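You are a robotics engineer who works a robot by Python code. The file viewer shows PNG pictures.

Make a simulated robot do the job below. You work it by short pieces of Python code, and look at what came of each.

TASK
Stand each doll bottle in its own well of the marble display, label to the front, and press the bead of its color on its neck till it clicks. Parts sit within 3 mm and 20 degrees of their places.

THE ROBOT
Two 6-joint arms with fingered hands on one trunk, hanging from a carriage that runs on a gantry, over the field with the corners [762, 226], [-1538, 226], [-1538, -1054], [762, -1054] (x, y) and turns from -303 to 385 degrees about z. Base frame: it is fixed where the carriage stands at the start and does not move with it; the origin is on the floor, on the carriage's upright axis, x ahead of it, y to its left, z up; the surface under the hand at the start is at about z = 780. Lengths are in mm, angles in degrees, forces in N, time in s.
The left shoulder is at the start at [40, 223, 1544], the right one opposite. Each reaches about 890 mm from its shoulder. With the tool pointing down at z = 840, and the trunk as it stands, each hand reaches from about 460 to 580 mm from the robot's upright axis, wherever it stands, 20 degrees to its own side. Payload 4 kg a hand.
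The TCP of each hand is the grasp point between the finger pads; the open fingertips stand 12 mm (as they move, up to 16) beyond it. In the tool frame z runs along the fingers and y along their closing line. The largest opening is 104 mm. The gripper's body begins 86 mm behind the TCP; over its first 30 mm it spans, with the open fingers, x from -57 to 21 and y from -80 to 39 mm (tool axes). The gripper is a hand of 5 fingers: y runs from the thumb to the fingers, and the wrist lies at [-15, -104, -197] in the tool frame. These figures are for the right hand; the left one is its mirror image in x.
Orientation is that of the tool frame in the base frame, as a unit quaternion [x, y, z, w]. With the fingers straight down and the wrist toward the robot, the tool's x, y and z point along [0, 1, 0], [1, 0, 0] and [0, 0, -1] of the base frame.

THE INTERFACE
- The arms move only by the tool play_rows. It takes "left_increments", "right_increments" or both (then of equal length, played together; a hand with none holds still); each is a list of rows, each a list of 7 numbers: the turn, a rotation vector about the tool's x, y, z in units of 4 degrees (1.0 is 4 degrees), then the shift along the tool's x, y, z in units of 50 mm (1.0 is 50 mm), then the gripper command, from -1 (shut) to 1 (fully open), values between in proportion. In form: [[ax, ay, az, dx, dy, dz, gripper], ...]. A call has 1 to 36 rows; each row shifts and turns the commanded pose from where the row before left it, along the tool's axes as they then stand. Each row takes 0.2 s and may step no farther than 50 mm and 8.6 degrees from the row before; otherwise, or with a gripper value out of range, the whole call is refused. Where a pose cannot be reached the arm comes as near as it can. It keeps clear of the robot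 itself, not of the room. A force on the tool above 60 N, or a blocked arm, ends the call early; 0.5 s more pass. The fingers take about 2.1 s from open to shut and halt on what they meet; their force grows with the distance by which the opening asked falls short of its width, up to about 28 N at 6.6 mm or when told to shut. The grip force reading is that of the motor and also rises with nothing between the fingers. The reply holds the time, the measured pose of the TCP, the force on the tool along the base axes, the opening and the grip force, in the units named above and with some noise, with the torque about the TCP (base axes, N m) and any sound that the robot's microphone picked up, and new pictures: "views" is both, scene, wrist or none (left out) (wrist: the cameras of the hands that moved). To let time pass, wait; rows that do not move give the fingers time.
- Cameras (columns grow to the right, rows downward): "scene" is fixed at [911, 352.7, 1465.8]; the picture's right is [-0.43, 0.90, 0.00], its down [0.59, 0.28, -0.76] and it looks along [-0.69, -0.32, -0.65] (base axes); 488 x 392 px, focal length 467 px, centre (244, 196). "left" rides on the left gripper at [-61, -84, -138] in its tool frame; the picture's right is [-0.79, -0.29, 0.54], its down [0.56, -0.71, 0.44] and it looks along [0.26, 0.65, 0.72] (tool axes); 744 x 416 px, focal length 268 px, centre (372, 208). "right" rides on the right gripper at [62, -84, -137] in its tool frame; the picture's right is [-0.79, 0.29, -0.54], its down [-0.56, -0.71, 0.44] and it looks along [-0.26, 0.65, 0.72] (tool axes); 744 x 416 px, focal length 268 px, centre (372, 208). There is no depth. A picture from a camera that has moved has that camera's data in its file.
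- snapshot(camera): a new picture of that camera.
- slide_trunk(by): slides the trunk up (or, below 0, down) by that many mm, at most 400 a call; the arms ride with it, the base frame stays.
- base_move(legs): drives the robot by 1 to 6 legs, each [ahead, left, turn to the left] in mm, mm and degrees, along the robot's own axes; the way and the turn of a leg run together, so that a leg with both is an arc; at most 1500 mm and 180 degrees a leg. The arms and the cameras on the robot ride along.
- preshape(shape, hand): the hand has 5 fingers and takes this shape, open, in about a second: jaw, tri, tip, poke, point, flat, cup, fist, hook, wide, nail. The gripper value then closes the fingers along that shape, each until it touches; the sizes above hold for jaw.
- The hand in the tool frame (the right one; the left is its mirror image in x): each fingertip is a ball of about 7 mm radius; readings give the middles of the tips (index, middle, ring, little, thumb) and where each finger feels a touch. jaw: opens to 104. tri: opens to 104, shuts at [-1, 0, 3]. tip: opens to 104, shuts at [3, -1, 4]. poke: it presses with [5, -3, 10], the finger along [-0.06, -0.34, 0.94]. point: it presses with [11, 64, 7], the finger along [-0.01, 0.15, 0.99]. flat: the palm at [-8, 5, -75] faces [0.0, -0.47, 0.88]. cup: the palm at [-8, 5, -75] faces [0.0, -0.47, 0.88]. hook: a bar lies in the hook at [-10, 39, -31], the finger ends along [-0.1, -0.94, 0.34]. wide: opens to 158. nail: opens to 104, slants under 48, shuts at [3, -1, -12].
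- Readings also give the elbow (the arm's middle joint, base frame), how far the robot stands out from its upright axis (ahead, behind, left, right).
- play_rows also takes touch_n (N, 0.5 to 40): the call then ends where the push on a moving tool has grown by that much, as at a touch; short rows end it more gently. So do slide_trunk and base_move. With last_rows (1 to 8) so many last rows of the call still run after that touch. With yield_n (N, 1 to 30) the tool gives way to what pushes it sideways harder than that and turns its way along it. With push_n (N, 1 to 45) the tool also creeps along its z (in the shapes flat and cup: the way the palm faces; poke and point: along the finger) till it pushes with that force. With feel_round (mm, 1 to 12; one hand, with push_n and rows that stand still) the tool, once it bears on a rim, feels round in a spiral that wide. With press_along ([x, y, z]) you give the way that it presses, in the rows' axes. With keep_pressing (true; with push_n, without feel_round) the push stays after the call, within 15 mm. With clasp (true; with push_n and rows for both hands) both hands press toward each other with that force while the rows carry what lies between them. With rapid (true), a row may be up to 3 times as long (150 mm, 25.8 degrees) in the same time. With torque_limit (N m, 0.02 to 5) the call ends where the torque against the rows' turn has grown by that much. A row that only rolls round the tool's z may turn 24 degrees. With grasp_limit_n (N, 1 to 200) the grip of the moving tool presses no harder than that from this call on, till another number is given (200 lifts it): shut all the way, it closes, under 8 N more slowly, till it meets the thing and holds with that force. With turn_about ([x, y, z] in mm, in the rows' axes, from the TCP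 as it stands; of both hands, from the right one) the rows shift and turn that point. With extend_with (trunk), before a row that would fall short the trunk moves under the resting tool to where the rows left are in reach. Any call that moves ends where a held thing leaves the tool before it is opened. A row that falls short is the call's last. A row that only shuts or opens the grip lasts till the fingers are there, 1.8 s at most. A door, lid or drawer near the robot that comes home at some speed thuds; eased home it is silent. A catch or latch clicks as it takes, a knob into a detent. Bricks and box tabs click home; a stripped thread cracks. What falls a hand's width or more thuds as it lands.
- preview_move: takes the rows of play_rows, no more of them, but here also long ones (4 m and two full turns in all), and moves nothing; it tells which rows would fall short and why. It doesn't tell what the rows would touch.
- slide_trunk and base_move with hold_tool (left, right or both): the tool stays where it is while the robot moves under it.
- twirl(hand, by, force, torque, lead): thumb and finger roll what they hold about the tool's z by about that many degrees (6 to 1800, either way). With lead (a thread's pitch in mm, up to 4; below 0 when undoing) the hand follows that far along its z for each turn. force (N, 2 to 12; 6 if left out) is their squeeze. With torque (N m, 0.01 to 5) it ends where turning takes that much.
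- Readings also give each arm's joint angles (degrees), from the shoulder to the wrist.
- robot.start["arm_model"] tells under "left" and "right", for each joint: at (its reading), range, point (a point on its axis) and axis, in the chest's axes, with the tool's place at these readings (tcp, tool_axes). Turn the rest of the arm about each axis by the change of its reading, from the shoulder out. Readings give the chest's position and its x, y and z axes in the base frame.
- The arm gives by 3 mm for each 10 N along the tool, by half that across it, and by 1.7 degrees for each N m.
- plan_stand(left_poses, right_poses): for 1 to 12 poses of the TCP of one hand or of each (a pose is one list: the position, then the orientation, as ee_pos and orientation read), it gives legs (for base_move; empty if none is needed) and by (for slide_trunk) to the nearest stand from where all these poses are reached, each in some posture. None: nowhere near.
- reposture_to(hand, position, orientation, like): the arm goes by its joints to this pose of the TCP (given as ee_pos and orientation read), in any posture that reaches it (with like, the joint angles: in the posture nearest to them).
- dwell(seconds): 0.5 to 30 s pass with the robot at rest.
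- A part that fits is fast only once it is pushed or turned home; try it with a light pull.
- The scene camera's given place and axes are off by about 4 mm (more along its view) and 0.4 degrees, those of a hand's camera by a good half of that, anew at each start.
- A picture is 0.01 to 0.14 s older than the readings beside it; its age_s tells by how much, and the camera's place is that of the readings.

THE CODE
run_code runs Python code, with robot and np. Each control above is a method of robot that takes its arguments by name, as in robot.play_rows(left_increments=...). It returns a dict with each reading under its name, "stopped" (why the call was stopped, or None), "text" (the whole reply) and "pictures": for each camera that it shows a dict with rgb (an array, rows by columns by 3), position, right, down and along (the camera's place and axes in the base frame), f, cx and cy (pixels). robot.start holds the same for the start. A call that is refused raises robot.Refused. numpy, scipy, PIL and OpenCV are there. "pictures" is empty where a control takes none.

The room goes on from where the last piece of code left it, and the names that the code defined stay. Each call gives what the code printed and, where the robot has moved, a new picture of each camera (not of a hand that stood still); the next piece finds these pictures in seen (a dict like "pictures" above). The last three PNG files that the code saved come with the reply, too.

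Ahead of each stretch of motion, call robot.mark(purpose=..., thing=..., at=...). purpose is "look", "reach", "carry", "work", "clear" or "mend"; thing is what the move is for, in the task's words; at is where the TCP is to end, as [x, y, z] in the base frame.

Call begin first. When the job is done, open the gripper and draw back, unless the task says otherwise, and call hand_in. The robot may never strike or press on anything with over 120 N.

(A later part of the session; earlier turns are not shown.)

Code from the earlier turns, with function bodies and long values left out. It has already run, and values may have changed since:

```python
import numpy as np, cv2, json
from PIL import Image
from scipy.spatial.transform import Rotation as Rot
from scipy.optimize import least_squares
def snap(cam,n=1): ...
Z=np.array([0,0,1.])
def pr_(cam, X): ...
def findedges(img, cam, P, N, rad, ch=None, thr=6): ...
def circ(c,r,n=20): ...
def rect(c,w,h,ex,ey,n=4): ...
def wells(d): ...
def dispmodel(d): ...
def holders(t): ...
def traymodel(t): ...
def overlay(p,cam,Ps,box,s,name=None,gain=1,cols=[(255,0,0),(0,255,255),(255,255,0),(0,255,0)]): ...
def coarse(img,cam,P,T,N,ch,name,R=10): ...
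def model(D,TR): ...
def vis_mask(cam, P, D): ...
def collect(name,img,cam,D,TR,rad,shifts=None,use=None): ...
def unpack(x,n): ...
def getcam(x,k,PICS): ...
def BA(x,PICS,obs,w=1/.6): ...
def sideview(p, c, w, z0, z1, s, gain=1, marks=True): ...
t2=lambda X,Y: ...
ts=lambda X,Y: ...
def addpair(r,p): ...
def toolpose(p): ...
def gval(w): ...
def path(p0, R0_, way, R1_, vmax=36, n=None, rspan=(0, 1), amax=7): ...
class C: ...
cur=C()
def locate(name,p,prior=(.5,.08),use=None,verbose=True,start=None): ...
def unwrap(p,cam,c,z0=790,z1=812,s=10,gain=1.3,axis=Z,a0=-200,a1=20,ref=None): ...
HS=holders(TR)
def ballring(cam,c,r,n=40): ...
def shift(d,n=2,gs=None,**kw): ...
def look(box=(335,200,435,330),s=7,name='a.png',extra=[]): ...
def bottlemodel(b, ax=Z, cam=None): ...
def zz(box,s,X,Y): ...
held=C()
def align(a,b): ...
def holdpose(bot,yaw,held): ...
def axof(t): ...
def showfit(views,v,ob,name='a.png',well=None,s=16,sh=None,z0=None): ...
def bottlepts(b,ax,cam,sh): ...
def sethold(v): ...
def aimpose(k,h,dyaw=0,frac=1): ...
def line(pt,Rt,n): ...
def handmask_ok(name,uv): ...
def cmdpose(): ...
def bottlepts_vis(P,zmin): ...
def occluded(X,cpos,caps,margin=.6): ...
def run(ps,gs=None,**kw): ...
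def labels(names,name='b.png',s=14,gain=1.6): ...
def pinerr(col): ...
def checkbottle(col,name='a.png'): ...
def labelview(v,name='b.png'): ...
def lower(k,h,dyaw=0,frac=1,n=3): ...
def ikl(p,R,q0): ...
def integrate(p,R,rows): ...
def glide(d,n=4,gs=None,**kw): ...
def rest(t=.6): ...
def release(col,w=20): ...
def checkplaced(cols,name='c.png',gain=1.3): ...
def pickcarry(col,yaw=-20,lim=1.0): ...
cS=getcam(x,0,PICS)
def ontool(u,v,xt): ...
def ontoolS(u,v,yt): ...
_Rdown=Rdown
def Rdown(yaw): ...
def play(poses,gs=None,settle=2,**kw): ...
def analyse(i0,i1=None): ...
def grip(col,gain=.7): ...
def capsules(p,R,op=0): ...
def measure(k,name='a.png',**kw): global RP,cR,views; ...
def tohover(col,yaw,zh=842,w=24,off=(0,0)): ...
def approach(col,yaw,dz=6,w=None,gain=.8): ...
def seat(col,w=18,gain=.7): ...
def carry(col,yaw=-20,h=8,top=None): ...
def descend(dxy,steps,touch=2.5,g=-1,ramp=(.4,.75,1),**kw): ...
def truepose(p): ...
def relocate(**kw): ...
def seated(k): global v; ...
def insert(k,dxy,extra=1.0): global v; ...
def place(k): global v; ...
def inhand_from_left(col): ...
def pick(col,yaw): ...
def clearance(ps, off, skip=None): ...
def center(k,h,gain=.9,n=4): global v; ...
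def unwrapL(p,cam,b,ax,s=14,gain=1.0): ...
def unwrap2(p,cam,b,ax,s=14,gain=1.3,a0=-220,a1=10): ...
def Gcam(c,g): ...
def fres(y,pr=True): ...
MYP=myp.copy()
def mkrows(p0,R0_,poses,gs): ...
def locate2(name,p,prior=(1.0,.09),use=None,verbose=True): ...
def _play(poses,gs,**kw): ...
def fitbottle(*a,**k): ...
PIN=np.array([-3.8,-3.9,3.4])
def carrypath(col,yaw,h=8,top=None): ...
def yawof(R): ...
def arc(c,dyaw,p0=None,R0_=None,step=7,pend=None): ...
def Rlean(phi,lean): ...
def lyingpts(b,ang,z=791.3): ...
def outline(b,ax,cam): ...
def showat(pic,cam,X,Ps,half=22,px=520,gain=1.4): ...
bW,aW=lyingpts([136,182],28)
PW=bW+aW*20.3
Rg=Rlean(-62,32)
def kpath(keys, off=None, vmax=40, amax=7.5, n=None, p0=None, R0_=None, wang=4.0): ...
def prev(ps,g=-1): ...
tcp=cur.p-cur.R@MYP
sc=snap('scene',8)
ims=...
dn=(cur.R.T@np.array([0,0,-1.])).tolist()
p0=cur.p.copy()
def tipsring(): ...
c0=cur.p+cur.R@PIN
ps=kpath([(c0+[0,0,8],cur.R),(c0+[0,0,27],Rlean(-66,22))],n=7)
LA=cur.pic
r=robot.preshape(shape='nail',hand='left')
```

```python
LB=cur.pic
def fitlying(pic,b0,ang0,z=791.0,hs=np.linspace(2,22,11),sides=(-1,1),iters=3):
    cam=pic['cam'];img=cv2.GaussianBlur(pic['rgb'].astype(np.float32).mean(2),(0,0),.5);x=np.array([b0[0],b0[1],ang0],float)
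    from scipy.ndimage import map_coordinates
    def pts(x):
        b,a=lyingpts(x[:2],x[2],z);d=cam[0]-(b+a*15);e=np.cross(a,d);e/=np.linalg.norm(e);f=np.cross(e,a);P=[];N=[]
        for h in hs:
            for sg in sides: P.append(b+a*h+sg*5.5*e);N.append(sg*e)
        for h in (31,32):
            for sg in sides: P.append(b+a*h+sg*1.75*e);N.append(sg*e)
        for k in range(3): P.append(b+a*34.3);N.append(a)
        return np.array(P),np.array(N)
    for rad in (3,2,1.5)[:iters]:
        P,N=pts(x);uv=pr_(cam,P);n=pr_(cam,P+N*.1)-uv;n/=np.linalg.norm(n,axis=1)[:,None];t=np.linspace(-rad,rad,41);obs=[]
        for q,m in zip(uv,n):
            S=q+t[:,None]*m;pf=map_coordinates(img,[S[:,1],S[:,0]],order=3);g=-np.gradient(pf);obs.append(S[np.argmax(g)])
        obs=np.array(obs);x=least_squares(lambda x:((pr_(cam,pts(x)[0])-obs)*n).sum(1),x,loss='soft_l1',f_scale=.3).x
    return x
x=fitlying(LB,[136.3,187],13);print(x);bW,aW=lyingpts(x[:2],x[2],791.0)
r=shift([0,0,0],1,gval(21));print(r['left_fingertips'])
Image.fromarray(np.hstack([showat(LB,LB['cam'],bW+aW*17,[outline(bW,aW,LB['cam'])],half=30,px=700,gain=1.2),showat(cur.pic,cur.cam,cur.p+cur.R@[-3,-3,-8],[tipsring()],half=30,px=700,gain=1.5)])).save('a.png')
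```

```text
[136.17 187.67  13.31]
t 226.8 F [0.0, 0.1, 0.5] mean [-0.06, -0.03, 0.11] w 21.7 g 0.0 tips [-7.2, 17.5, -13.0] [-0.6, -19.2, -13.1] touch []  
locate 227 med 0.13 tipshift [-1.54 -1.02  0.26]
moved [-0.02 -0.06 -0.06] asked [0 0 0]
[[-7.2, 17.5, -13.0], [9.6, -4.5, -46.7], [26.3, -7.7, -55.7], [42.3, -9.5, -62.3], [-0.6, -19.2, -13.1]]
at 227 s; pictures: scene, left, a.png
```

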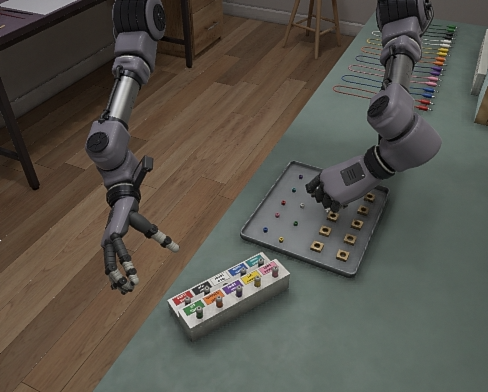

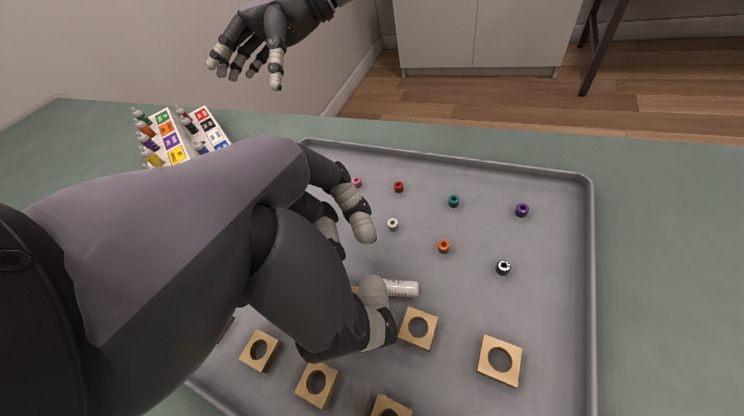

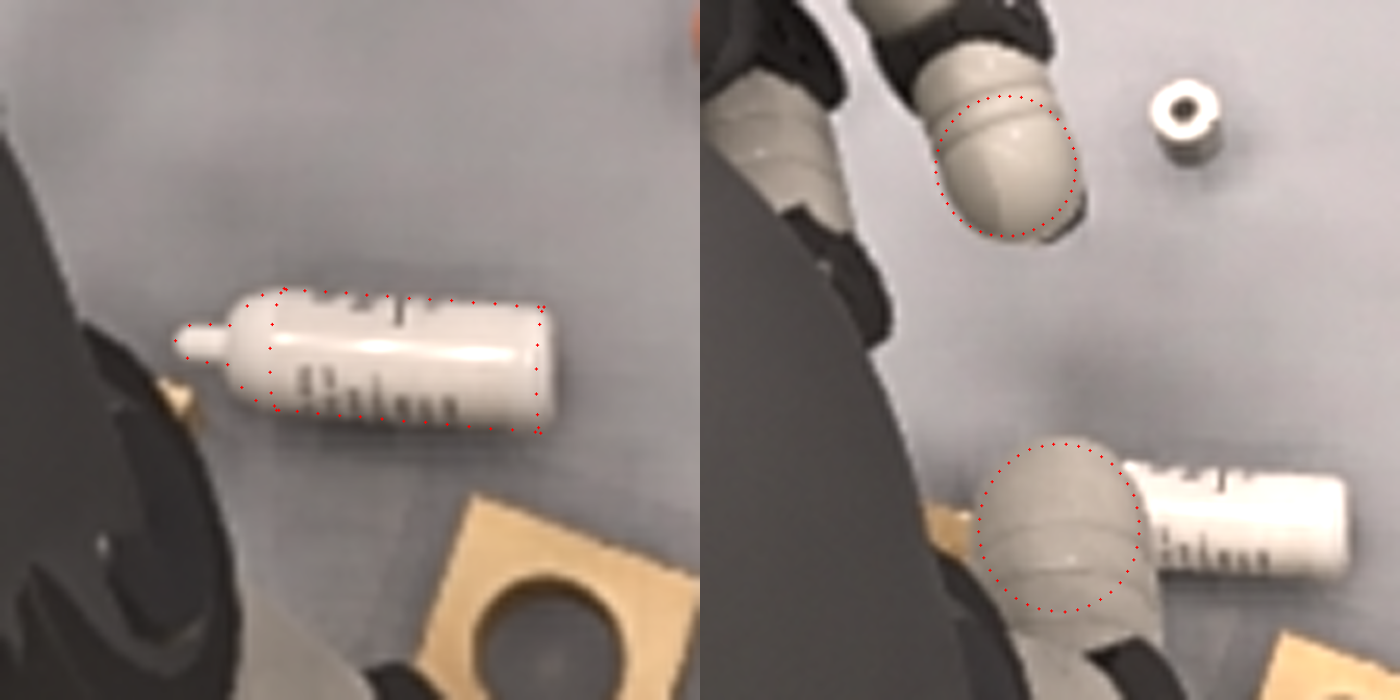

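```python
NP=np.array([-4.0,-3.4,-14.0])
def RN(phi,lean,dl=8):
    u=np.array([np.cos(np.radians(phi)),np.sin(np.radians(phi)),0])
    return Rot.from_rotvec(-u*np.radians(lean)).as_matrix()@_Rdown(phi+dl)
PW=bW+aW*20.5;PW[2]=794.
Rg=RN(13.3-90,24);c0=cur.p+cur.R@NP;print(c0)
ps=kpath([(PW+[0,0,24],Rg),(PW+[0,0,11],Rg)],off=NP,n=7)
r=run(ps);print(cur.p+cur.R@NP-PW,r['left_joint angles'])
Image.fromarray(showat(cur.pic,cur.cam,PW+[0,0,5],[outline(bW,aW,cur.cam),tipsring()],half=35,px=900,gain=1.3)).save('a.png')
```

```text
[160.34 193.35 837.06]
t 228.7 F [0.4, 0.3, 1.0] mean [-0.01, 0.18, -0.35] w 21.5 g 0.0 tips [-7.2, 17.5, -13.0] [-0.6, -19.2, -13.1] touch []  
locate 201 med 0.11 tipshift [-0.59 -0.75 -1.48]
true err [ 0.17 -0.2  -0.19]
[ 0.13 -0.14 10.81] [-3.3, 17.1, 0.0, 80.9, 54.7, -94.4, -76.1]
at 229 s; pictures: scene, left, a.png
```

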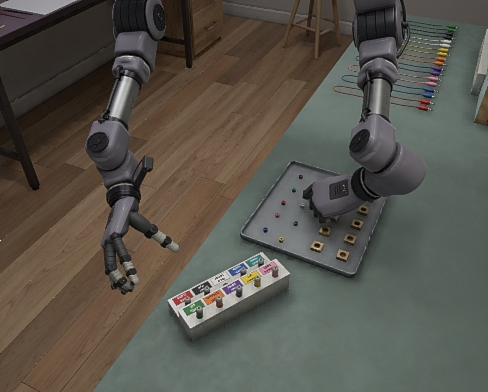

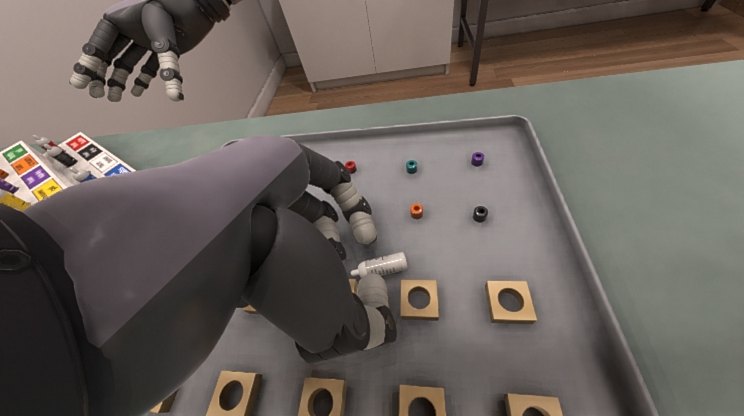

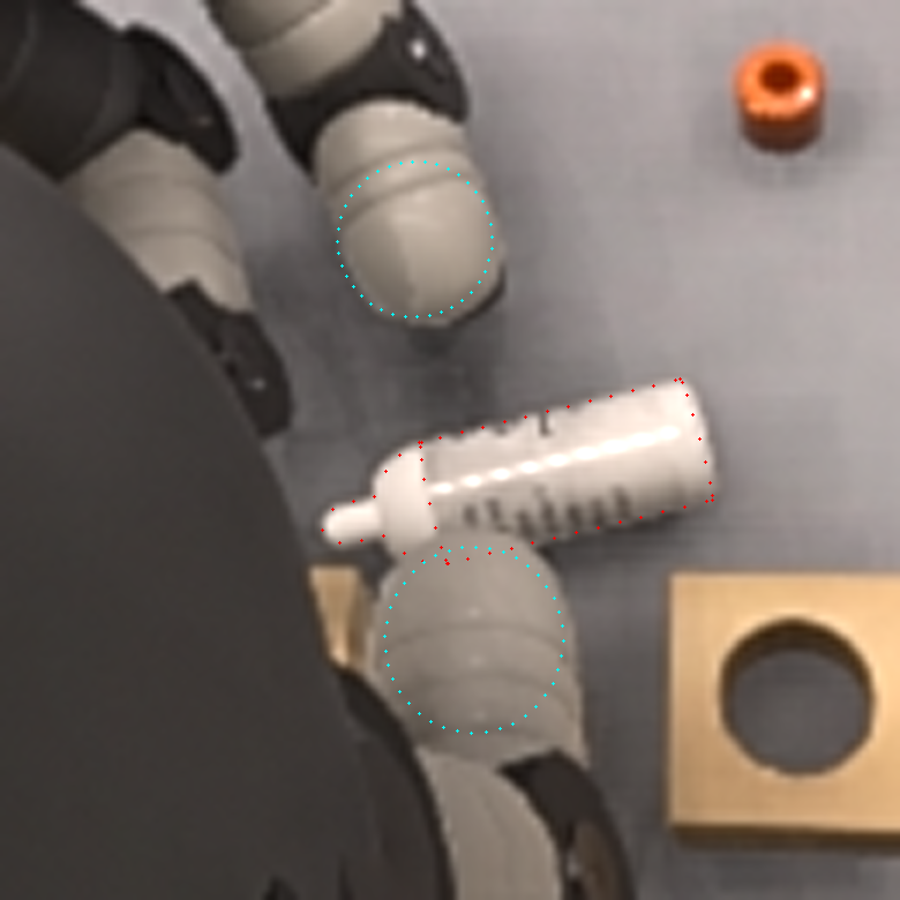

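```python
e=PW-(cur.p+cur.R@NP)
r=descend(e[:2]*.8,[2,2.5,2,1.5,1.2,1,1,1,.8,.7,.5],touch=2.0,g=cur.g,ramp=(.3,.7,1))
def tipinfo():
    tcp=cur.p-cur.R@MYP;r=cur.r
    for nm,t in [('index',r['left_fingertips'][0]),('thumb',r['left_fingertips'][4])]+[('touch%d'%i,t) for i,t in enumerate(r['left_touch'] or []) if t]:
        print(nm,t,(tcp+cur.R@np.array(t)).round(1))
tipinfo();print(cur.p+cur.R@NP-PW)
Image.fromarray(showat(cur.pic,cur.cam,PW,[outline(bW,aW,cur.cam),tipsring()],half=35,px=900,gain=1.3)).save('a.png')
```

```text
t 231.4 F [-0.7, -0.4, 2.2] mean None w 21.4 g 0.0 tips [-7.2, 17.5, -13.0] [-1.8, -17.8, -13.2] touch [[3.4, -11.8, -6.2]] STOP:stopped in row 11 (left hand): the force on the tool changed by as much as was asked; the commanded pose now lies on the row's line, as far along as the tool got 
locate 203 med 0.14 tipshift [-1.79  0.49  0.94]
moved [  0.75   2.16 -11.56]
index [-7.2, 17.5, -13.0] [160.6 176.  793.6]
thumb [-1.8, -17.8, -13.2] [152.9 210.9 793.5]
touch4 [3.4, -11.8, -6.2] [156.7 206.4 784.7]
[ 0.87  1.97 -0.75]
at 231 s; pictures: scene, left, a.png
```

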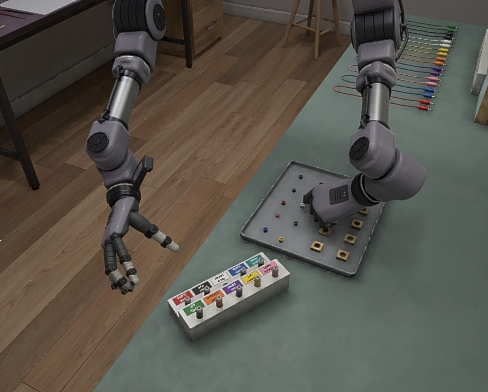

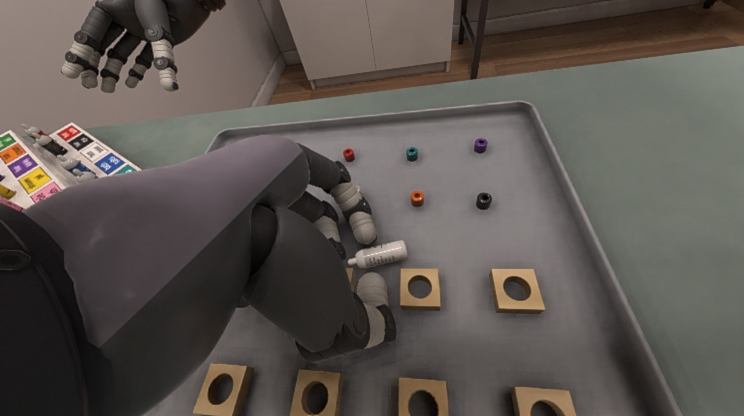

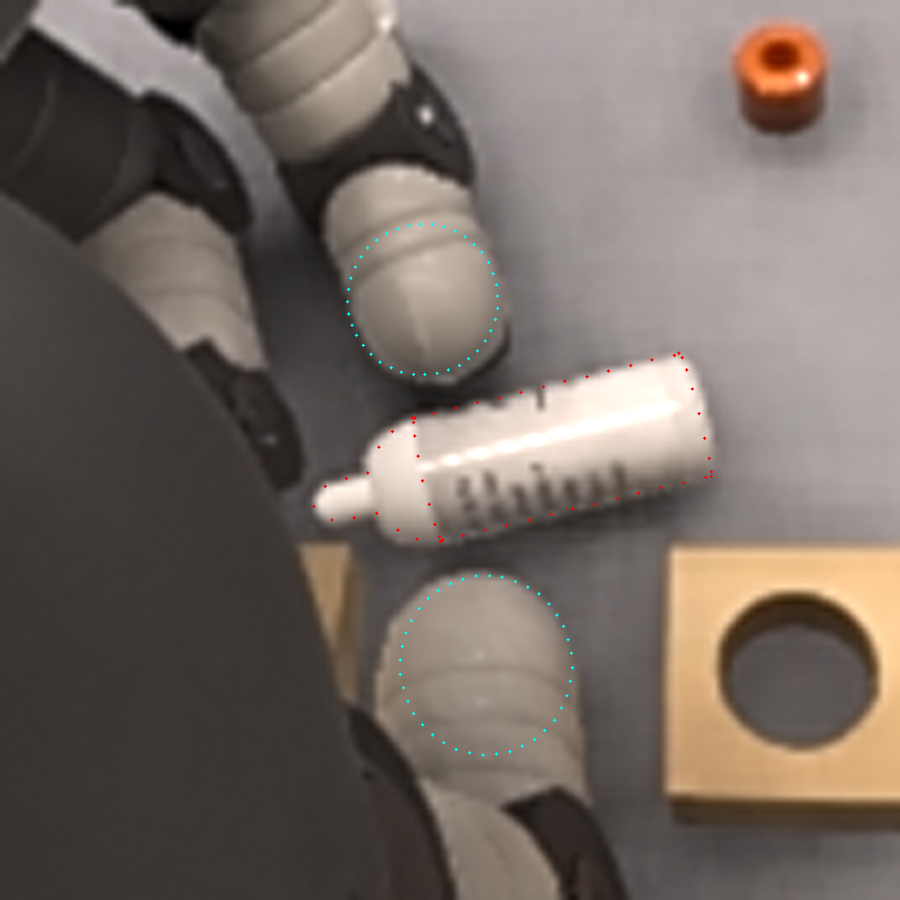

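```python
dn=(cur.R.T@np.array([0,0,-1.])).tolist();p0=cur.p.copy()
r=play([(cur.p,cur.R)]*3,[cur.g]*1+[-1]*2,push_n=2.5,press_along=dn,grasp_limit_n=5);relocate()
print('moved',cur.p-p0,'pin-PW',cur.p+cur.R@NP-PW);tipinfo()
Image.fromarray(showat(cur.pic,cur.cam,PW,[outline(bW,aW,cur.cam),tipsring()],half=30,px=900,gain=1.2)).save('a.png')
```

```text
t 233.9 F [0.0, -0.2, 4.2] mean [-0.16, 0.13, 2.11] w 4.9 g 4.7 tips [-6.4, 6.6, -12.2] [-1.3, -12.7, -13.9] touch [[-7.0, 1.8, -6.6], [-1.1, -7.1, -6.6]]  
locate 195 med 0.16 tipshift [-0.58 -0.63  0.08]
moved [ 0.7  -0.9  -0.64] pin-PW [ 1.55  1.07 -1.38]
index [-6.4, 6.6, -12.2] [157.8 185.5 792.5]
thumb [-1.3, -12.7, -13.9] [156.1 205.5 793. ]
touch0 [-7.0, 1.8, -6.6] [153.4 189.3 787.8]
touch4 [-1.1, -7.1, -6.6] [155.3 199.6 786. ]
at 234 s; pictures: scene, left, a.png
```

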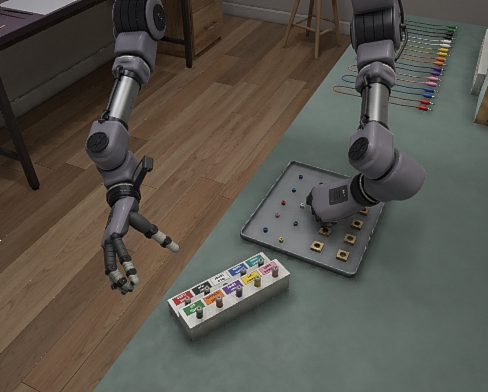

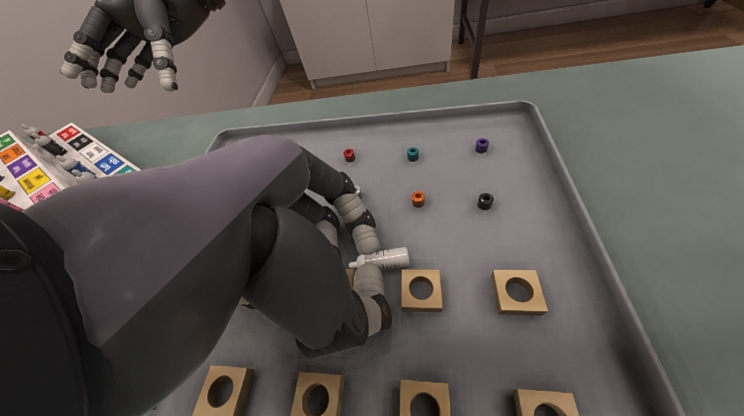

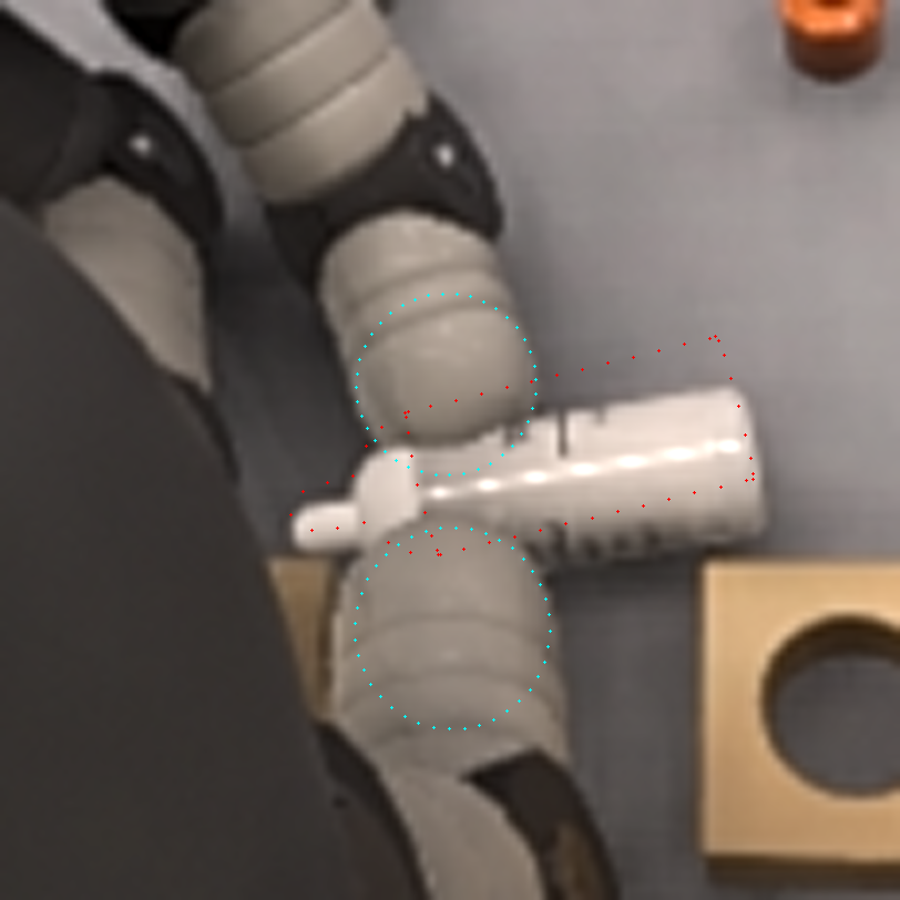

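```python
LC=cur.pic;TC=(cur.p.copy(),cur.R.copy())
p0=cur.p.copy()
r=play([(p0+[0,0,z],cur.R) for z in (2,6,12,18,22)],-1,settle=1);relocate();tipinfo()
X=cur.p+cur.R@NP
Image.fromarray(np.hstack([showat(LC,LC['cam'],TC[0]+TC[1]@NP,[],half=30,px=700,gain=1.2),showat(cur.pic,cur.cam,X,[],half=30,px=700,gain=1.2)])).save('a.png')
```

```text
t 235.2 F [0.3, 0.0, 0.1] mean None w 3.8 g 2.2 tips [-6.4, 6.6, -12.2] [-0.4, -12.5, -13.6] touch [[-3.9, 0.2, -9.2], [-0.3, -8.1, -11.6]]  
locate 193 med 0.13 tipshift [-1.77  0.96  0.93]
index [-6.4, 6.6, -12.2] [156.5 184.6 813. ]
thumb [-0.4, -12.5, -13.6] [155.5 204.6 812.9]
touch0 [-3.9, 0.2, -9.2] [155.2 191.2 809.6]
touch4 [-0.3, -8.1, -11.6] [156.3 200.4 810.8]
at 235 s; pictures: scene, left, a.png
```

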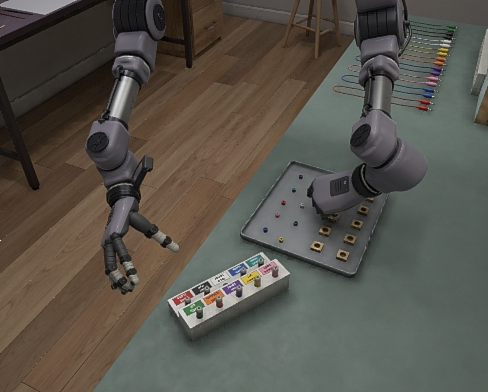

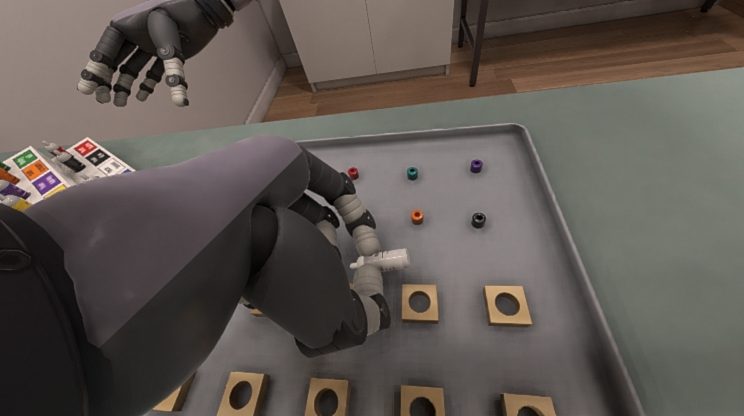

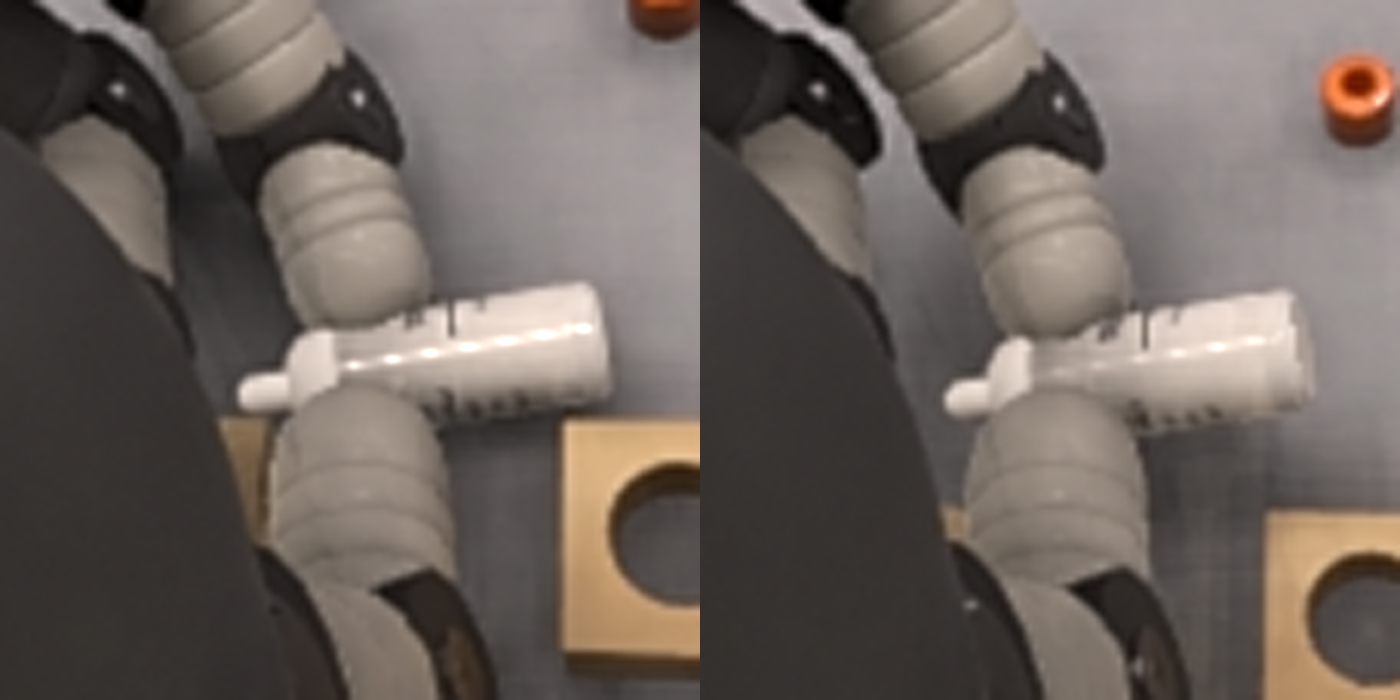

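```python
from scipy.ndimage import map_coordinates
def fitheld(pic,b0,a0,pin,iters=(3,2,1.5),hs=np.linspace(2,12,8),spin=1.0,extra=None):
    cam=pic['cam'];rgb=cv2.GaussianBlur(pic['rgb'].astype(np.float32),(0,0),.5)
    e1=np.cross(a0,[.1,.2,1]);e1/=np.linalg.norm(e1);e2=np.cross(a0,e1)
    def pose(x):
        a=a0+e1*np.radians(x[3])+e2*np.radians(x[4]);return b0+x[:3],a/np.linalg.norm(a)
    def pts(x):
        b,a=pose(x);d=cam[0]-(b+a*15);e=np.cross(a,d);e/=np.linalg.norm(e);f=np.cross(e,a);P=[];N=[]
        for h in hs:
            for sg in (-1,1): P.append(b+a*h+sg*5.5*e);N.append(sg*e)
        for h in (31,32):
            for sg in (-1,1): P.append(b+a*h+sg*1.75*e);N.append(sg*e)
        for k in range(2): P.append(b+a*34.3);N.append(a)
        sg=-1 if (cam[0]-b)@a<0 else 1
        for t in np.radians(np.linspace(-50,50,7)): P.append(b-a*.9+5.0*(sg*np.cos(t)*f+np.sin(t)*e));N.append(-a)
        return np.array(P),np.array(N)
    x=np.zeros(5)
    for rad in iters:
        P,N=pts(x);uv=pr_(cam,P);n=pr_(cam,P+N*.1)-uv;n/=np.linalg.norm(n,axis=1)[:,None];t=np.linspace(-rad,rad,41);obs=[]
        for q,m in zip(uv,n):
            S=q+t[:,None]*m;pf=np.stack([map_coordinates(rgb[...,c_],[S[:,1],S[:,0]],order=1) for c_ in range(3)],1).mean(1);g=-np.gradient(cv2.GaussianBlur(pf[:,None],(0,0),2)[:,0]);obs.append(S[np.argmax(g)])
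        obs=np.array(obs)
        def f(x):
            b,a=pose(x);q=pin-b;q=q-a*(q@a)
            return np.r_[((pr_(cam,pts(x)[0])-obs)*n).sum(1)/.3,q/spin,x[3:]/10]
        x=least_squares(f,x,loss='soft_l1').x
    return pose(x)
pin=cur.p+cur.R@(NP+[.5,-1.8,1.5])
a0=cur.R@np.array([np.cos(np.radians(10)),np.sin(np.radians(10)),-.08]);a0/=np.linalg.norm(a0)
b,a=fitheld(cur.pic,pin-a0*21.5,a0,pin,iters=(4,3,2,1.5))
print('tool',cur.R.T@(b-cur.p),cur.R.T@a,'h',(pin-b)@a,'world',b,a)
i1=showat(cur.pic,cur.cam,pin,[outline(b,a,cur.cam)],half=25,px=700,gain=1.2)
sc=snap('scene',8);cR=locate('right',snap('right',2),verbose=False)
i2=showat(sc,cS,cR[0],[np.array([cR[0]]),np.array([cR[0]+cR[1][:,0]*t for t in (-20,20)])],half=60,px=700,gain=2)
i3=showat(sc,cS,cur.cam[0],[np.array([cur.cam[0]])],half=60,px=700,gain=2)
Image.fromarray(np.hstack([i1,i2,i3])).save('a.png')
```

```text
tool [-18.61  -3.7    6.38] [ 0.84  0.13 -0.52] h 22.406185176442428 world [135.86 185.92 800.31] [0.97 0.22 0.13]
at 235 s; pictures: none, as the robot has not moved
```

```python
Image.fromarray(np.hstack([i1,i2,i3])).save('b.png');import os;print(os.getcwd())
```

```text
/workdir/runs/start0
at 235 s; pictures: none, as the robot has not moved
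```

```python
print(np.hstack([i1,i2,i3]).shape,os.path.getsize('b.png'))
Image.fromarray(i1).save('a.png');Image.fromarray(np.hstack([i2,i3])).save('c.png')
```

```text
(700, 2100, 3) 906000
at 235 s; pictures: a.png, c.png
```

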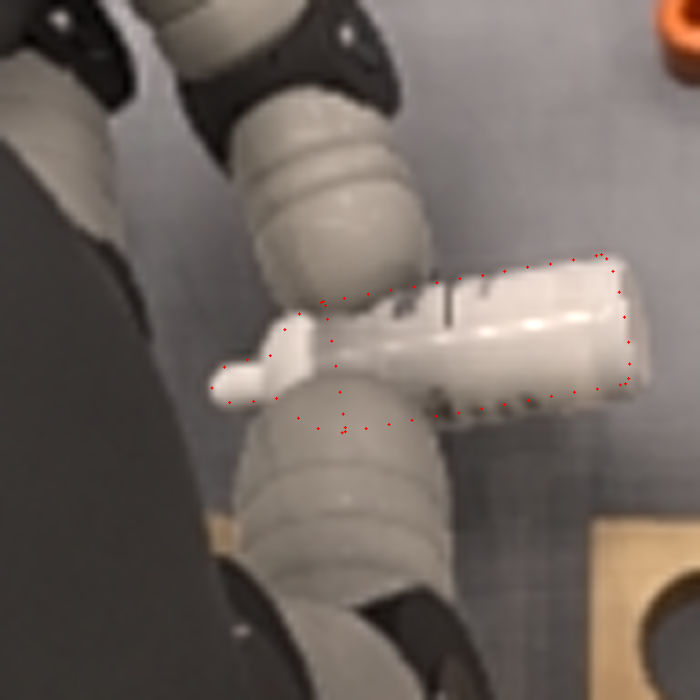

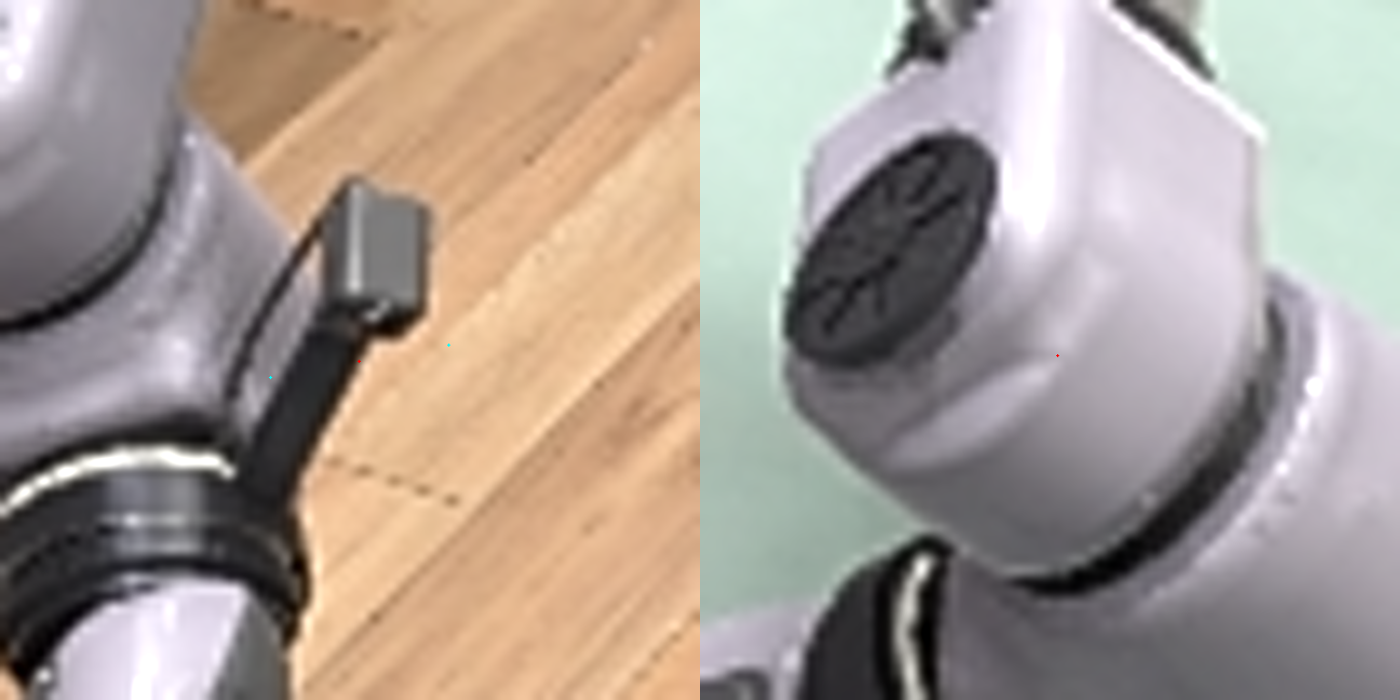

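```python
LD=cur.pic;XD=cur.p+cur.R@NP
r=rest(.8);print(r['left_grip_width'],r['left_grasp_force']);tipinfo()
Image.fromarray(np.hstack([showat(LD,LD['cam'],XD,[],half=25,px=800,gain=1.2),showat(cur.pic,cur.cam,cur.p+cur.R@NP,[],half=25,px=800,gain=1.2)])).save('a.png')
```

```text
locate 193 med 0.11 tipshift [-1.63  0.91  1.51]
t 236.1 drift [ 0.22 -0.11  0.5 ] meanF [-0.04, -0.09, -0.19] [-4.0, 17.7, 0.0, 83.3, 55.3, -95.3, -74.6]
3.8 3.4
index [-6.4, 6.6, -12.2] [156.8 184.5 813.5]
thumb [-0.4, -12.5, -13.6] [155.7 204.5 813.4]
touch0 [-4.2, 1.3, -8.8] [155.4 189.9 809.8]
touch4 [-1.0, -7.2, -11.9] [156.4 199.2 811.8]
at 236 s; pictures: scene, a.png
```

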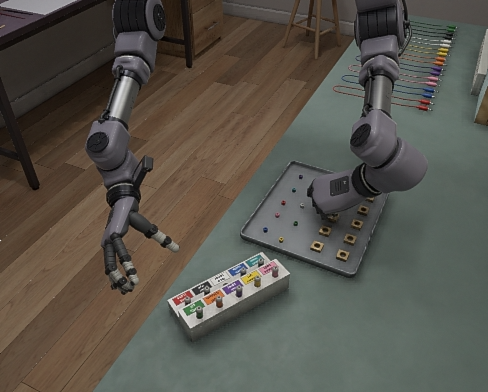

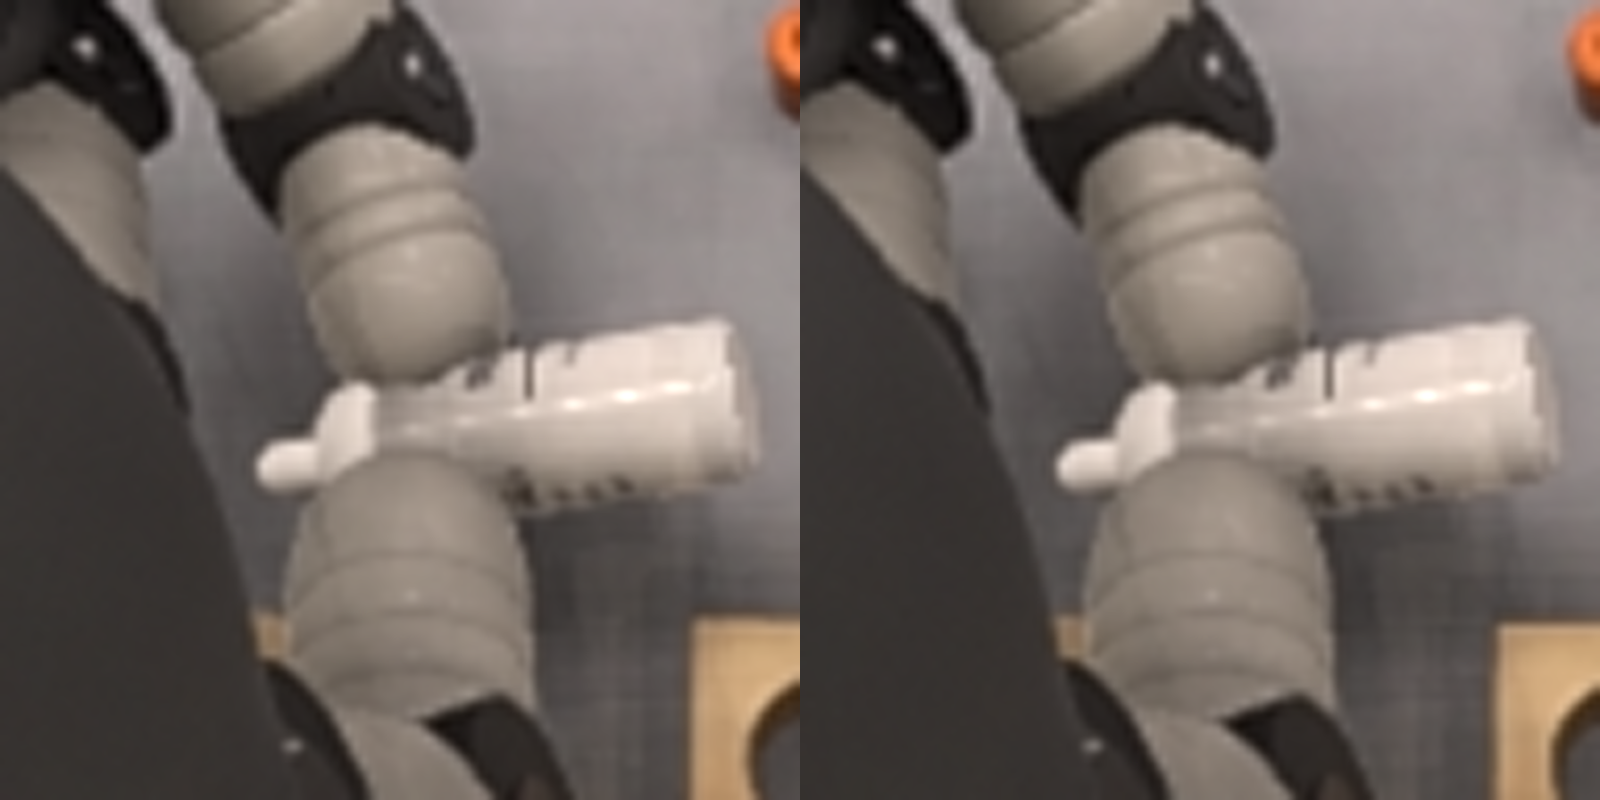

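```python
def pix(pic,cam,X,half,px,q):
    uv=pr_(cam,np.array([X]))[0];dist=np.linalg.norm(cam[0]-X);hw=int(max(10,half*pic['f']/dist*1.15))
    return np.array([int(uv[0])-hw,int(uv[1])-hw])+(np.array(q,float)+.5)*2*hw/px-.5
X=cur.p+cur.R@NP;cam=cur.cam
tipuv=pix(cur.pic,cam,X,25,800,(257,468));botuv=pix(cur.pic,cam,X,25,800,(738,405))
pin=cur.p+cur.R@(np.array([-3.2,-3.3,-11.])-MYP)
def f(x):
    b=x[:3];a=x[3:]/np.linalg.norm(x[3:]);q=pin-b;q=q-a*(q@a);vd=(cam[0]-b)/np.linalg.norm(cam[0]-b)
    return np.r_[(pr_(cam,np.array([b+a*34.3]))[0]-tipuv)/.4,(pr_(cam,np.array([b-a*.8]))[0]-botuv)/.4,q/.8,(np.degrees(np.arcsin(-vd@a))-15)/3,(np.linalg.norm(x[3:])-1)*100]
s_=least_squares(f,np.r_[pin-a0*21,a0]);b=s_.x[:3];a=s_.x[3:]/np.linalg.norm(s_.x[3:]);print(s_.fun.round(1))
held.b=cur.R.T@(b-cur.p);held.a=cur.R.T@a;print(held.b,held.a,'h',(pin-b)@a,'pin',cur.R.T@(b+a*((pin-b)@a)-cur.p))
Image.fromarray(showat(cur.pic,cur.cam,pin,[outline(b,a,cur.cam)],half=25,px=700,gain=1.2)).save('a.png')
HOUS=np.array([-66.5,-98.,-154.])
def standpose(k,wdir,theta,zlow):
    # bottle leans by theta toward wdir; pinch line level; lowest corner of the foot at zlow; foot centre over the hole
    w=np.array([np.cos(np.radians(wdir)),np.sin(np.radians(wdir)),0]);u=np.cross(w,Z)
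    aw=np.sin(np.radians(theta))*w+np.cos(np.radians(theta))*Z
    ut=np.array([0,1.,0]);ut=ut-held.a*(ut@held.a);ut/=np.linalg.norm(ut)
    Rg=np.stack([aw,u,np.cross(aw,u)],1)@np.stack([held.a,ut,np.cross(held.a,ut)],1).T
    bb=np.r_[HS[k][:2],zlow+5.3*np.sin(np.radians(theta))+.8*np.cos(np.radians(theta))]
    return bb-Rg@held.b,Rg
PINH=held.b+held.a*22
for k in (1,2,3,4,7,8):
  for wd in (70,55,40,25,10,-5):
    pt,Rg=standpose(k,wd,28,786)
    ps=kpath([(pt+Rg@PINH+[0,0,30],Rg),(pt+Rg@PINH,Rg)],off=PINH,amax=4)
    q=np.array(cur.r['left_joint angles']);Q=[]
    for p_,R_ in ps: q=ikl(p_,R_,q);Q.append(q)
    Q=np.array(Q);print(k,wd,Q[-1].round(0),'max|j5|,|j7|',np.abs(Q[:,[4,6]]).max(0).round(0),'min|j6|',np.abs(Q[:,5]).min().round(0),'j2min',Q[:,1].min().round(0),'housing',(pt+Rg@HOUS).round(0))
```

```text
[ 0.6 -0.1 -0.5  0.1 -0.1 -0.2 -0.3 -1.1 -0. ]
[-23.2  -13.1   -7.57] [ 0.92  0.33 -0.22] h 21.612241666012462 pin [ -3.35  -5.96 -12.27]
1 70 [ -39.   -0.    0.   98.   62.   19. -103.] max|j5|,|j7| [ 67. 107.] min|j6| 0.0 j2min -13.0 housing [  4.  95. 829.]
1 55 [ -42.    6.    0.  107.   77.    4. -118.] max|j5|,|j7| [ 77. 118.] min|j6| 1.0 j2min 6.0 housing [-22. 131. 829.]
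1 40 [ -38.   25.    0.   85.  173.  -25. -202.] max|j5|,|j7| [178. 204.] min|j6| 9.0 j2min 17.0 housing [-38. 173. 829.]
1 25 [ -36.   29.    0.   87.  149.  -31. -182.] max|j5|,|j7| [151. 182.] min|j6| 20.0 j2min 17.0 housing [-42. 217. 829.]
1 10 [ -32.   32.    0.   85.  134.  -43. -171.] max|j5|,|j7| [136. 171.] min|j6| 34.0 j2min 17.0 housing [-35. 261. 829.]
1 -5 [ -27.   33.    0.   81.  123.  -57. -167.] max|j5|,|j7| [125. 167.] min|j6| 49.0 j2min 17.0 housing [-16. 301. 829.]
2 70 [-33. -12.   0. 101.  29.   8. -82.] max|j5|,|j7| [55. 82.] min|j6| 1.0 j2min -12.0 housing [ 52.  94. 829.]
2 55 [-35.   2.   0. 101.  53.   3. -98.] max|j5|,|j7| [55. 98.] min|j6| 1.0 j2min 2.0 housing [ 26. 130. 829.]
2 40 [ -32.   23.    0.   87.  162.  -19. -193.] max|j5|,|j7| [164. 193.] min|j6| 8.0 j2min 17.0 housing [ 10. 172. 829.]
2 25 [ -31.   27.    0.   88.  136.  -28. -170.] max|j5|,|j7| [136. 170.] min|j6| 21.0 j2min 17.0 housing [  6. 216. 829.]
2 10 [ -27.   29.    0.   85.  125.  -42. -163.] max|j5|,|j7| [125. 163.] min|j6| 36.0 j2min 17.0 housing [ 13. 260. 829.]
2 -5 [ -21.   30.    0.   80.  117.  -57. -161.] max|j5|,|j7| [118. 161.] min|j6| 51.0 j2min 17.0 housing [ 32. 300. 829.]
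3 70 [ -25.    7.    0.   74. -134.  -24.  102.] max|j5|,|j7| [134. 102.] min|j6| 5.0 j2min -1.0 housing [100.  93. 829.]
3 55 [-27.  -1.   0.  87.  16.  10. -64.] max|j5|,|j7| [55. 74.] min|j6| 1.0 j2min -1.0 housing [ 74. 129. 829.]
3 40 [ -27.   20.    0.   89.  140.  -13. -174.] max|j5|,|j7| [140. 174.] min|j6| 8.0 j2min 13.0 housing [ 58. 171. 829.]
3 25 [ -25.   23.    0.   88.  121.  -26. -157.] max|j5|,|j7| [121. 157.] min|j6| 22.0 j2min 17.0 housing [ 54. 215. 829.]
3 10 [ -20.   26.    0.   83.  116.  -42. -156.] max|j5|,|j7| [116. 156.] min|j6| 38.0 j2min 17.0 housing [ 61. 259. 829.]
3 -5 [ -14.   27.    0.   77.  111.  -58. -157.] max|j5|,|j7| [111. 157.] min|j6| 54.0 j2min 17.0 housing [ 80. 299. 829.]
4 70 [ -18.    5.    0.   70. -132.  -23.   98.] max|j5|,|j7| [132.  98.] min|j6| 7.0 j2min -2.0 housing [148.  92. 829.]
4 55 [-20.  -2.   0.  85.  22.   6. -71.] max|j5|,|j7| [55. 83.] min|j6| 1.0 j2min -4.0 housing [122. 128. 829.]
4 40 [ -21.   14.    0.   90.  104.  -11. -143.] max|j5|,|j7| [104. 143.] min|j6| 11.0 j2min 10.0 housing [106. 169. 829.]
4 25 [ -18.   19.    0.   86.  109.  -26. -147.] max|j5|,|j7| [109. 147.] min|j6| 24.0 j2min 17.0 housing [102. 214. 829.]
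4 10 [ -13.   23.    0.   80.  109.  -43. -150.] max|j5|,|j7| [109. 150.] min|j6| 40.0 j2min 17.0 housing [110. 257. 829.]
4 -5 [  -6.   24.    0.   72.  106.  -60. -154.] max|j5|,|j7| [106. 154.] min|j6| 57.0 j2min 17.0 housing [128. 298. 829.]
7 70 [-32.  -5.   0.  99.  25.   7. -72.] max|j5|,|j7| [55. 74.] min|j6| 0.0 j2min -5.0 housing [ 53. 146. 829.]
7 55 [-31.   7.   0.  86.  17.  15. -56.] max|j5|,|j7| [56. 86.] min|j6| 1.0 j2min 7.0 housing [ 27. 182. 829.]
7 40 [ -30.   29.    0.   82.  166.  -22. -191.] max|j5|,|j7| [171. 192.] min|j6| 8.0 j2min 17.0 housing [ 12. 224. 829.]
7 25 [ -28.   32.    0.   81.  144.  -32. -173.] max|j5|,|j7| [146. 173.] min|j6| 23.0 j2min 17.0 housing [  7. 268. 829.]
7 10 [ -23.   34.    0.   77.  132.  -47. -166.] max|j5|,|j7| [133. 166.] min|j6| 39.0 j2min 17.0 housing [ 15. 312. 829.]
7 -5 [ -16.   34.    0.   70.  122.  -63. -165.] max|j5|,|j7| [124. 165.] min|j6| 54.0 j2min 17.0 housing [ 33. 352. 829.]
8 70 [-25.  -5.   0.  95.  35.   3. -82.] max|j5|,|j7| [55. 83.] min|j6| 1.0 j2min -8.0 housing [101. 145. 829.]
8 55 [ -27.   11.    0.   95.   68.    4. -105.] max|j5|,|j7| [ 68. 105.] min|j6| 1.0 j2min 7.0 housing [ 75. 181. 829.]
8 40 [ -24.   27.    0.   83.  151.  -17. -178.] max|j5|,|j7| [151. 178.] min|j6| 9.0 j2min 17.0 housing [ 60. 223. 829.]
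8 25 [ -22.   29.    0.   81.  132.  -30. -162.] max|j5|,|j7| [132. 162.] min|j6| 24.0 j2min 17.0 housing [ 55. 267. 829.]
8 10 [ -16.   31.    0.   75.  124.  -47. -160.] max|j5|,|j7| [124. 160.] min|j6| 41.0 j2min 17.0 housing [ 63. 311. 829.]
8 -5 [  -9.   32.    0.   67.  116.  -64. -161.] max|j5|,|j7| [117. 161.] min|j6| 57.0 j2min 17.0 housing [ 81. 351. 829.]
at 236 s; pictures: a.png
```

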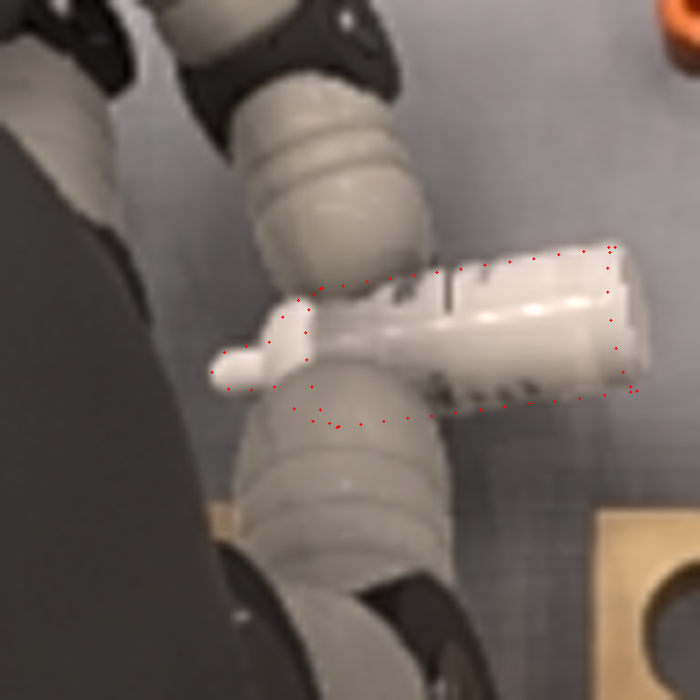

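```python
KH=3;WD=10;TH=24
pt,Rg=standpose(KH,WD,TH,797.7);cg=pt+Rg@PINH;c0=cur.p+cur.R@PINH
def slerpR(Ra,Rb,s): return Rot.from_rotvec(Rot.from_matrix(Rb@Ra.T).as_rotvec()*s).as_matrix()@Ra
keys=[(np.r_[c0[:2]*.8+cg[:2]*.2,822],slerpR(cur.R,Rg,.2)),(np.r_[c0[:2]*.25+cg[:2]*.75,827],slerpR(cur.R,Rg,.75)),(cg+[0,0,4],slerpR(cur.R,Rg,.98)),(cg,Rg)]
ps=kpath(keys,off=PINH,amax=6.5);print(len(ps),prev(ps),'housing min',min((p_+R_@HOUS)[2] for p_,R_ in ps),'foot min',min((p_+R_@held.b)[2] for p_,R_ in ps),ikl(pt,Rg,[-20,26,0,83,116,-42,-156]))
robot.mark(purpose='mend',thing='white doll bottle, stand it up in a holder',at=(pt-[0,0,11]).tolist())
r=run(ps,-1);print(r['left_joint angles']);tipinfo()
def holering(k,r_=6.5,z=792.7): t=np.linspace(0,2*np.pi,36,endpoint=False);return np.c_[HS[k][0]+r_*np.cos(t),HS[k][1]+r_*np.sin(t),np.full(36,z)]
def showstand():
    b=cur.p+cur.R@held.b;a=cur.R@held.a;sc=snap('scene',8);X=np.r_[HS[KH][:2],803]
    print('foot-hole',b-HS[KH],'axis',a)
    Image.fromarray(np.hstack([showat(cur.pic,cur.cam,X,[outline(b,a,cur.cam),holering(KH)],half=27,px=850,gain=1.3),showat(sc,cS,X,[outline(b,a,cS),holering(KH)],half=35,px=850,gain=1.3)])).save('a.png')
showstand()
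```

```text
18 every row is in reach housing min 829.7229510255139 foot min 800.586540574416 [ -21.55   27.19    0.     83.78  122.85  -41.98 -162.95]
t 240.1 F [0.3, -0.5, 0.7] mean [0.14, 0.18, 0.15] w 3.5 g 3.1 tips [-6.4, 6.6, -12.2] [-0.7, -12.1, -12.8] touch [[-6.1, 2.1, -10.5], [-3.4, -6.8, -11.0]]  
locate 163 med 0.16 tipshift [0.78 0.72 0.19]
true err [0.51 0.32 0.65]
[-21.0, 27.5, 0.0, 82.9, 123.5, -42.6, -163.4]
index [-6.4, 6.6, -12.2] [233.9 200.1 822.2]
thumb [-0.7, -12.1, -12.8] [230.8 219.4 821.1]
touch0 [-6.1, 2.1, -10.5] [234.1 204.4 820. ]
touch4 [-3.4, -6.8, -11.0] [232.4 213.6 819.6]
foot-hole [0.53 0.32 8.48] axis [0.4  0.07 0.91]
at 240 s; pictures: scene, left, a.png
```

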